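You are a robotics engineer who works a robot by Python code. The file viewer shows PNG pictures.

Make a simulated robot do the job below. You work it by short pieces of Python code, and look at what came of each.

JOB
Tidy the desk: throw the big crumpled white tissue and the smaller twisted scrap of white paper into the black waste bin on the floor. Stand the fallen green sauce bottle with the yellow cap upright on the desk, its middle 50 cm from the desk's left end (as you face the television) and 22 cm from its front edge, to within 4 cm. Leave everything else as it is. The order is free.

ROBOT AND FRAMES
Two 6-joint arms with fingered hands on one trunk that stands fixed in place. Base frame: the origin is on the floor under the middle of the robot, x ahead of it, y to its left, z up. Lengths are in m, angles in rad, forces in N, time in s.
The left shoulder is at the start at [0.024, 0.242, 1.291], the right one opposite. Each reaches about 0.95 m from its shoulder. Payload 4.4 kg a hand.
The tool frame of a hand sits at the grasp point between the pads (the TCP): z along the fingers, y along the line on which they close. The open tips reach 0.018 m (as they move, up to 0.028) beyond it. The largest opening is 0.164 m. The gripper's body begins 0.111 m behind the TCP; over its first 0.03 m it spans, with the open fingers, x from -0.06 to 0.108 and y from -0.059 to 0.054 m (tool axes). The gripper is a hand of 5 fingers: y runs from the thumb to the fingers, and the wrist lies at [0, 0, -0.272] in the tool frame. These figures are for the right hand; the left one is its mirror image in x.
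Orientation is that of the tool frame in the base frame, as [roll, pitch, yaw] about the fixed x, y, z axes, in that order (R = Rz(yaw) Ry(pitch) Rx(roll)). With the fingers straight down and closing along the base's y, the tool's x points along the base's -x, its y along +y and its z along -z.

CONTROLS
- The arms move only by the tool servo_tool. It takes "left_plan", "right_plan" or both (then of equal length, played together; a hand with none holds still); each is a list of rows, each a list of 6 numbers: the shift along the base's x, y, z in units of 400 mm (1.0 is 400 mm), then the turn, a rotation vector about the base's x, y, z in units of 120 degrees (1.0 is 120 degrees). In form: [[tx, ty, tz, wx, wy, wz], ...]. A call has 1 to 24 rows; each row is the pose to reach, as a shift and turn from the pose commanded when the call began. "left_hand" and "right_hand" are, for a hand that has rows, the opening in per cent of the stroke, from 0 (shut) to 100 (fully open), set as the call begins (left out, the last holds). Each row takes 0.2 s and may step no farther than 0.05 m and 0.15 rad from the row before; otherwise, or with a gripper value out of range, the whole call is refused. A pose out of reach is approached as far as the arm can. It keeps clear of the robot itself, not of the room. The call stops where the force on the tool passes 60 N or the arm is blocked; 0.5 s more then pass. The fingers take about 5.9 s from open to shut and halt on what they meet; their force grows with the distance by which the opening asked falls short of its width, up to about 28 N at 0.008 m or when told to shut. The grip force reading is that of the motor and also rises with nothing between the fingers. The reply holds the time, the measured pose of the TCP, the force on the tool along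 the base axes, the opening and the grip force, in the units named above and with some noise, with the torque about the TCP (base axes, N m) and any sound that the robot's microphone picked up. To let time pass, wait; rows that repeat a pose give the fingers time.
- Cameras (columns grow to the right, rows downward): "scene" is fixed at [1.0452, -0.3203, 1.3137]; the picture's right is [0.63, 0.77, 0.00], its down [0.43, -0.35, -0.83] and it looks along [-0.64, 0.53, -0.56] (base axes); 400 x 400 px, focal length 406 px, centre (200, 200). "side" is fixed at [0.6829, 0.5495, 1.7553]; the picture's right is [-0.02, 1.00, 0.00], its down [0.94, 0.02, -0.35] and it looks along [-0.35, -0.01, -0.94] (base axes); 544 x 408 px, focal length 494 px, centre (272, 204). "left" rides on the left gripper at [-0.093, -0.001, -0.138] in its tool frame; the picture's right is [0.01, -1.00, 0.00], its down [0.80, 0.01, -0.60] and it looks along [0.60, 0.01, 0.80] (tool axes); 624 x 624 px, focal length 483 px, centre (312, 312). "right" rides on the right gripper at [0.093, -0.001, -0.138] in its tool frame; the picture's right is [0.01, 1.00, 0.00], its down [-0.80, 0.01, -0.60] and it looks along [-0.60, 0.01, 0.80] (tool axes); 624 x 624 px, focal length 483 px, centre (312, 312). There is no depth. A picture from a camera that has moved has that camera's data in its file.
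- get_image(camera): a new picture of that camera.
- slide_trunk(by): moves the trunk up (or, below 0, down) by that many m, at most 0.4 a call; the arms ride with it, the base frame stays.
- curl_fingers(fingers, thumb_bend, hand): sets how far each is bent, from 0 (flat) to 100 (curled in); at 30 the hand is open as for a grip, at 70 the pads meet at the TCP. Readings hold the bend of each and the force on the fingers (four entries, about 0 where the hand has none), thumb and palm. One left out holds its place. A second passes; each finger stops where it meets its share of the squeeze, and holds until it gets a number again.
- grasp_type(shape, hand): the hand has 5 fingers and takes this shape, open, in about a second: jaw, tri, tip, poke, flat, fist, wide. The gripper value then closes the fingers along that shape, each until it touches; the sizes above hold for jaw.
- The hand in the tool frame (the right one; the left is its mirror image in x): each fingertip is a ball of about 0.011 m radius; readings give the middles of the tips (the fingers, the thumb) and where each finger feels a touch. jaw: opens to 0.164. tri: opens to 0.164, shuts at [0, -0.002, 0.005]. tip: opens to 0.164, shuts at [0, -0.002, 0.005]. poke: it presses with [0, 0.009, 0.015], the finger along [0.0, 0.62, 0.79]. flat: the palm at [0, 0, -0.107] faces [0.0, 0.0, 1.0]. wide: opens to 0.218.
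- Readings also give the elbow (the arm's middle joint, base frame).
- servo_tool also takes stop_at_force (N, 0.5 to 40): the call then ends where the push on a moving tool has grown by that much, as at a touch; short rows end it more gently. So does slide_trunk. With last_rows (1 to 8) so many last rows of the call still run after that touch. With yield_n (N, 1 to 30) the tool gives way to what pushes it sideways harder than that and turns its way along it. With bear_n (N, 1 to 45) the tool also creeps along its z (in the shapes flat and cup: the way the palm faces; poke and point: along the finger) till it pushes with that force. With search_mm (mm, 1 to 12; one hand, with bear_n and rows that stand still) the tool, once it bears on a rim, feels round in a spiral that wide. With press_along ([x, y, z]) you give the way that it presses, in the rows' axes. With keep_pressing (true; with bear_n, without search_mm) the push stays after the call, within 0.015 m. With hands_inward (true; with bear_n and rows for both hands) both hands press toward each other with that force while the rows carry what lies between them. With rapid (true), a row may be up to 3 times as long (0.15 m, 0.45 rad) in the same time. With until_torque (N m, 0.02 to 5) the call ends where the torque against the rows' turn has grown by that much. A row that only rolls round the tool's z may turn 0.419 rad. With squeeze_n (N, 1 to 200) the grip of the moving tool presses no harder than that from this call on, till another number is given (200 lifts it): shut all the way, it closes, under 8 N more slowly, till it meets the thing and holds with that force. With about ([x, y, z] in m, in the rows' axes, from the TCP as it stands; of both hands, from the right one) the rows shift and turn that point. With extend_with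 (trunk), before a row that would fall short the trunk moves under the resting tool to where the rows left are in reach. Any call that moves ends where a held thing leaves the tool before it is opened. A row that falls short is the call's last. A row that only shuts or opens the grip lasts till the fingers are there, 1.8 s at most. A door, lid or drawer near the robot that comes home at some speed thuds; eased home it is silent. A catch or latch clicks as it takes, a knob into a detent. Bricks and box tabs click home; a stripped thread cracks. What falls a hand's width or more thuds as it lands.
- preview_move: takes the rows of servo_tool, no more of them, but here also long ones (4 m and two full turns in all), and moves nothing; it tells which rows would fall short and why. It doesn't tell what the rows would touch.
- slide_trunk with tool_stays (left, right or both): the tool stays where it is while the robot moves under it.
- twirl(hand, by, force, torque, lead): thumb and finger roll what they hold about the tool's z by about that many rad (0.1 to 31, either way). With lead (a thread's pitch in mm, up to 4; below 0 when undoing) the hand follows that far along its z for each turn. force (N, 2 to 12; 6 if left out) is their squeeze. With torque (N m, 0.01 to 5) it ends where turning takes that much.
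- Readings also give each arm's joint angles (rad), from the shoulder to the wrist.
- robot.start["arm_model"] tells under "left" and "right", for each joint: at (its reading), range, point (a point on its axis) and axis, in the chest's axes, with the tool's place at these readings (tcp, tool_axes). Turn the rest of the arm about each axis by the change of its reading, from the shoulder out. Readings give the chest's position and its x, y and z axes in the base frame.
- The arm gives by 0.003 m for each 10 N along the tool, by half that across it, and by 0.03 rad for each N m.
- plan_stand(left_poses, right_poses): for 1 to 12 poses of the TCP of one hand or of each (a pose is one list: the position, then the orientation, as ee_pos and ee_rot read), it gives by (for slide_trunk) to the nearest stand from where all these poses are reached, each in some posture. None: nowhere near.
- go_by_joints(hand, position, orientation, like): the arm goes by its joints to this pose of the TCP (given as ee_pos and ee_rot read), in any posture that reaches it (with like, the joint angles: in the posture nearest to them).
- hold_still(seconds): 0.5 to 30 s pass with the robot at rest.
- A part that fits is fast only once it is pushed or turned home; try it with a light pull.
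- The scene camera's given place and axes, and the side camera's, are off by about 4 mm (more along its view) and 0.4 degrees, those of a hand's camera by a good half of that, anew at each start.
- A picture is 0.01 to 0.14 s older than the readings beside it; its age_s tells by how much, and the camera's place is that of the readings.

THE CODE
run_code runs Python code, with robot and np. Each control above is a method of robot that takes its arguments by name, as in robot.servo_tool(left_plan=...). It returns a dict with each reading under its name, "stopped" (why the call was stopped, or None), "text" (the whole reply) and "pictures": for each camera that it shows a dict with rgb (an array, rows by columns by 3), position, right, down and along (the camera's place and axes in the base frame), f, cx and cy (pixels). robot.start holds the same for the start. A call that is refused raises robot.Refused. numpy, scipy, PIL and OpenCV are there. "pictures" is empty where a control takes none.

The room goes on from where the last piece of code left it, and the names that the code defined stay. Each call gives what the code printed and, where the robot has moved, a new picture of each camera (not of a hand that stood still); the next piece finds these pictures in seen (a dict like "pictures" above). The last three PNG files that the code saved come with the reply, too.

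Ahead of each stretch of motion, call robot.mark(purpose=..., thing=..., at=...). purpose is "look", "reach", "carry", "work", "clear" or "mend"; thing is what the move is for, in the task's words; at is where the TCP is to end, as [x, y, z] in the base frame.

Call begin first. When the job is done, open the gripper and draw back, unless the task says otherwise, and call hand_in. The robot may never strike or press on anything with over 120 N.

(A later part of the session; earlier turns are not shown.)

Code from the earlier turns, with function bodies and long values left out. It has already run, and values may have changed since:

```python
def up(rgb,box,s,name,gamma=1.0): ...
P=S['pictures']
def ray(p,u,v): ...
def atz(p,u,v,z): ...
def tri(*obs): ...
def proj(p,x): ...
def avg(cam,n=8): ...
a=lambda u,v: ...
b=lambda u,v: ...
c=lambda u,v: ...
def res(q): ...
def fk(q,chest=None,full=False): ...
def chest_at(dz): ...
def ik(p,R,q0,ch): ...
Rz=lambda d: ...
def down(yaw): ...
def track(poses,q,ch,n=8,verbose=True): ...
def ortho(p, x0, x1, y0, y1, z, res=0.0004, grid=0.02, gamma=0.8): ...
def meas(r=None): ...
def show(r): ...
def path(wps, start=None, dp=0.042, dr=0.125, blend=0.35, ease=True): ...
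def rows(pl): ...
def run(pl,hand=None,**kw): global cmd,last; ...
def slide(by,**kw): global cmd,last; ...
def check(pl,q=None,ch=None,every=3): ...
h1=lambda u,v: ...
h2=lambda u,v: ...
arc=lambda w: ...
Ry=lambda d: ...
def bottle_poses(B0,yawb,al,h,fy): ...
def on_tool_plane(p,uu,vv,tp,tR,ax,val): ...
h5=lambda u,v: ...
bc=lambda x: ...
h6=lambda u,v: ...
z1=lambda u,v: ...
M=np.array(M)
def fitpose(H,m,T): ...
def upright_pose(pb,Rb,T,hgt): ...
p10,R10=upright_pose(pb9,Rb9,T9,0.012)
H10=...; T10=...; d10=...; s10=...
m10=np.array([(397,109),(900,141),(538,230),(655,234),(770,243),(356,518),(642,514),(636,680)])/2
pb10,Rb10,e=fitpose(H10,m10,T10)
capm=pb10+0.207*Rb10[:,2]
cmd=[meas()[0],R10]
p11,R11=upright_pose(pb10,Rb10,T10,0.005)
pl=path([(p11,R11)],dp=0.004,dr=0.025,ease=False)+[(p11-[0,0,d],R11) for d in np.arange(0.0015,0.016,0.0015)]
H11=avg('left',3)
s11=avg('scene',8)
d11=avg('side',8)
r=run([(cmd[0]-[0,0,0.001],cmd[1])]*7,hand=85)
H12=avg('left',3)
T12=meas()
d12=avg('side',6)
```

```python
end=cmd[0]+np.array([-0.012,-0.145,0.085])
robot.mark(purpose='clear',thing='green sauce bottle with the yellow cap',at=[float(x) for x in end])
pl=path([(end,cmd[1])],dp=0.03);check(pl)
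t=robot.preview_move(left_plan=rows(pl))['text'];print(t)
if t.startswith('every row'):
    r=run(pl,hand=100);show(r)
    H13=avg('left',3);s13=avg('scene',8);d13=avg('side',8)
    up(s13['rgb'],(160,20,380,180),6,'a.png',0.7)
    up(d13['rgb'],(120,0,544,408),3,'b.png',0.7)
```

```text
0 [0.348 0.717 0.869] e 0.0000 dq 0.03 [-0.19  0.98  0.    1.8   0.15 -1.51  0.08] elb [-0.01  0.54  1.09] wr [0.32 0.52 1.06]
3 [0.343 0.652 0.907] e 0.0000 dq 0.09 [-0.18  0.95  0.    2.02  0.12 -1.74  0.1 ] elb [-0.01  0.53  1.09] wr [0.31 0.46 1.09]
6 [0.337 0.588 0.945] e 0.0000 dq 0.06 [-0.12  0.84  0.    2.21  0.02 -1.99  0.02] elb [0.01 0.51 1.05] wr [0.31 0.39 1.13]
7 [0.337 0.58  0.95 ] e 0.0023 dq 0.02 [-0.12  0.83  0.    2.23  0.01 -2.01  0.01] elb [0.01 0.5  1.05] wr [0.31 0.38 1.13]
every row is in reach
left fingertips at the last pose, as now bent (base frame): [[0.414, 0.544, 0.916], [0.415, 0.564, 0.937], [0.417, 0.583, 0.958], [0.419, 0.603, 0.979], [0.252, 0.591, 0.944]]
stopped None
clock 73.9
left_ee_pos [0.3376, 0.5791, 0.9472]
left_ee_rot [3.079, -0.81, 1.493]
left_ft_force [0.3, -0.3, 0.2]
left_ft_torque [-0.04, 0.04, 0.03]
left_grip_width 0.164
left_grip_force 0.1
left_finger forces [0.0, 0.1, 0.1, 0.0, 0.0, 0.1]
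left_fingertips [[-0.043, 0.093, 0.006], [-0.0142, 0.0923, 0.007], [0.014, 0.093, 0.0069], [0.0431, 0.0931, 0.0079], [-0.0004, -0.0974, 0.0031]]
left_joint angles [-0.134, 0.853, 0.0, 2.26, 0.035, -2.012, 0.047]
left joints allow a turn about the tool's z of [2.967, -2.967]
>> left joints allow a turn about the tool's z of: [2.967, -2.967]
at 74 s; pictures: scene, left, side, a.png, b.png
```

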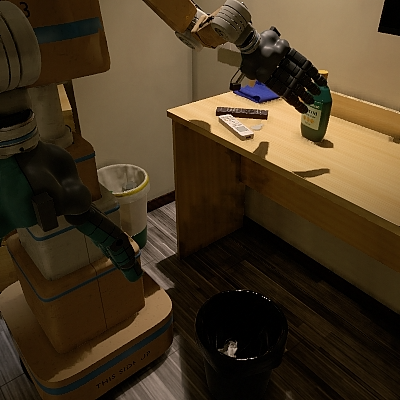

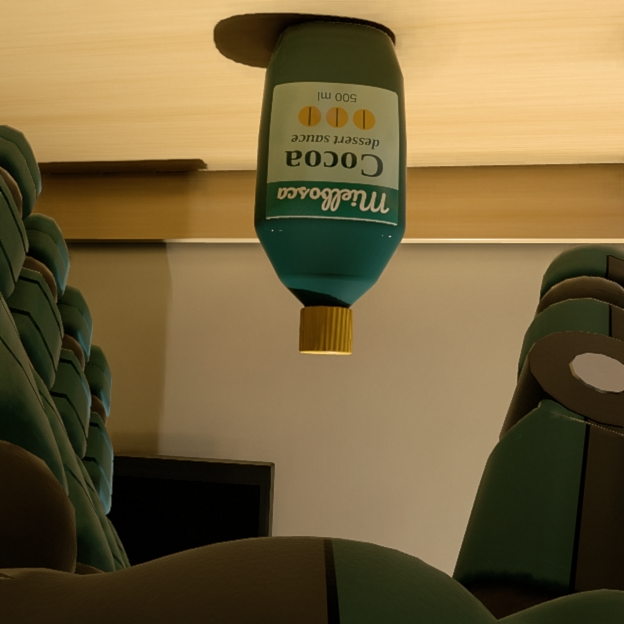

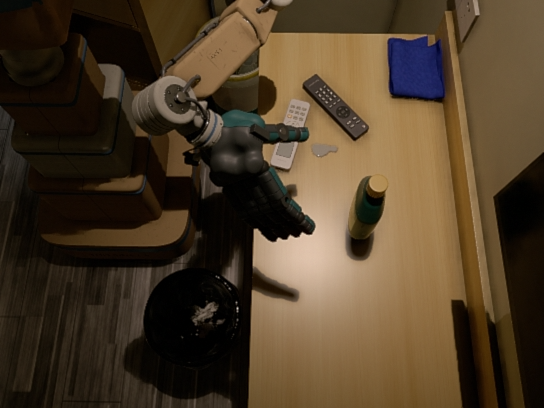

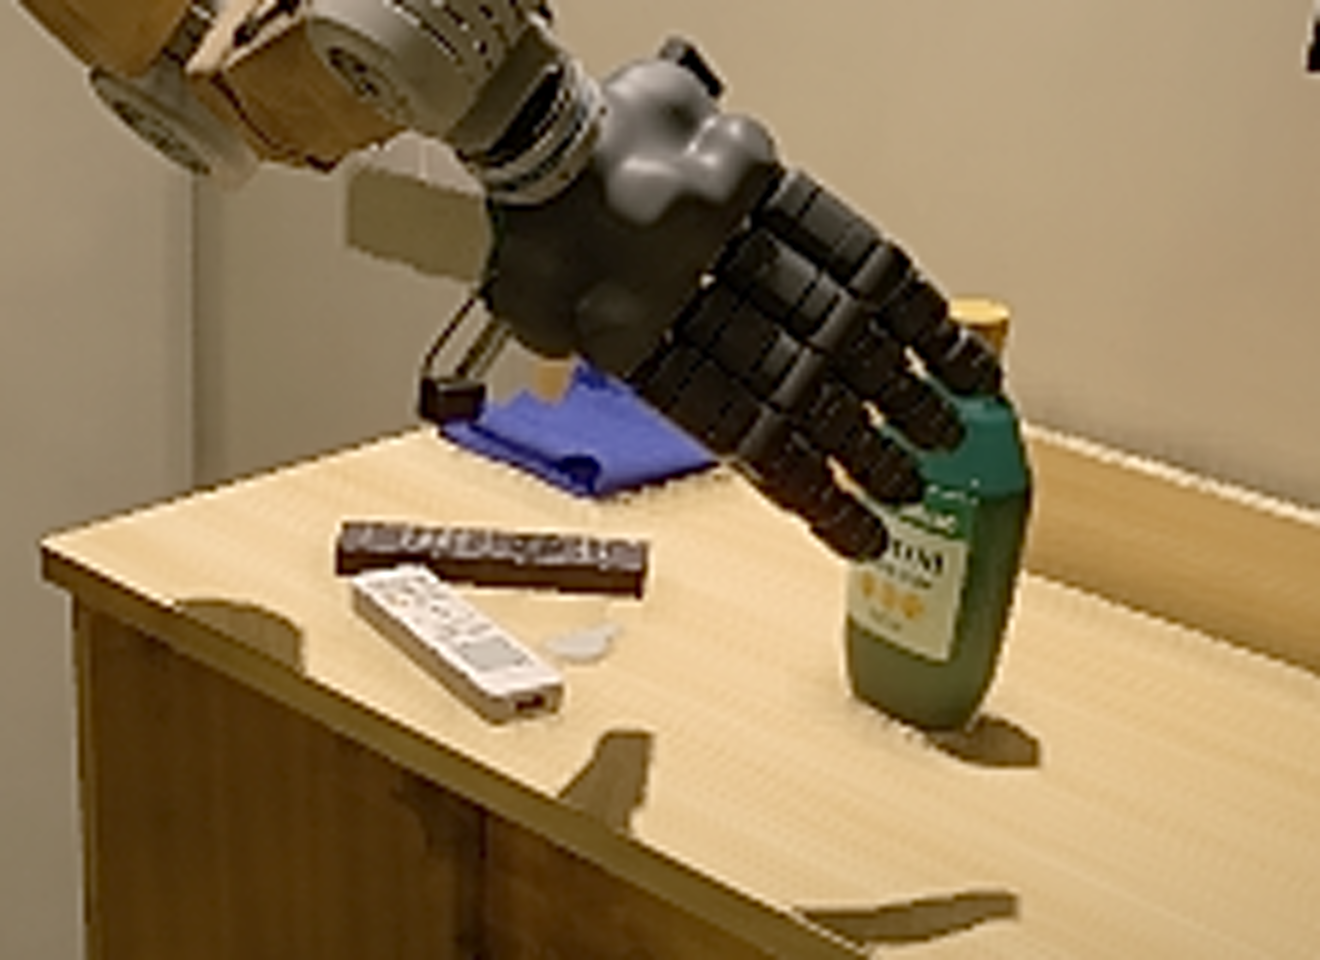

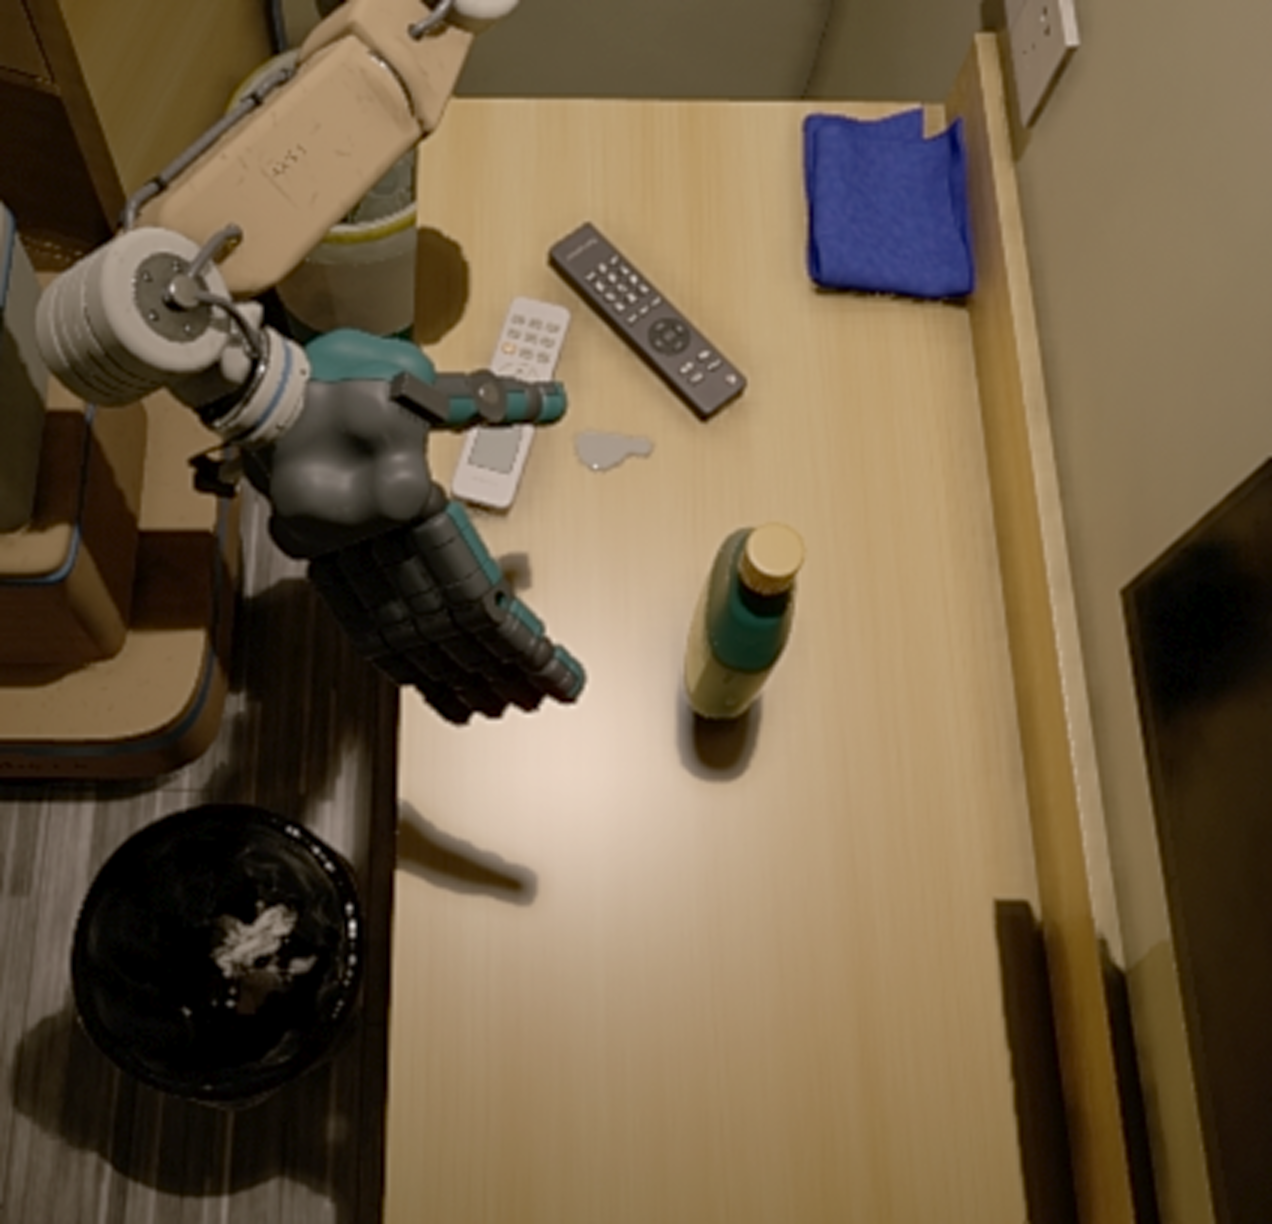

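```python
cap,e=tri((d13,120+775/3,550/3),(s13,160+975/6,20+310/6));print(cap,e)
cor,e=tri((P['side'],651/2.5,81/2.5),(P['scene'],500/3,329/3));print(cor,e)
print('from left end',cap[0]-cor[0],'from front',cap[1]-0.502)
m13=np.array([(274,84),(396,92),(310,116),(337,117),(364,119),(267,182),(334,182),(333,218)],float)
print(fitpose(H13,m13,T12))
```

```text
[0.3377 0.7288 0.9567] [0.0004, 0.0004]
[-0.1599  0.5035  0.7443] [0.0009, 0.0009]
from left end 0.4976 from front 0.2268
(array([0.3494, 0.7229, 0.7542]), array([[ 0.975 ,  0.2222,  0.0039],
       [-0.2222,  0.9738,  0.0493],
       [ 0.0071, -0.0489,  0.9988]]), np.float64(1.684464481304758))
at 74 s; pictures: none, as the robot has not moved
```

Request:
hand_in()

```text
Handed in.
```

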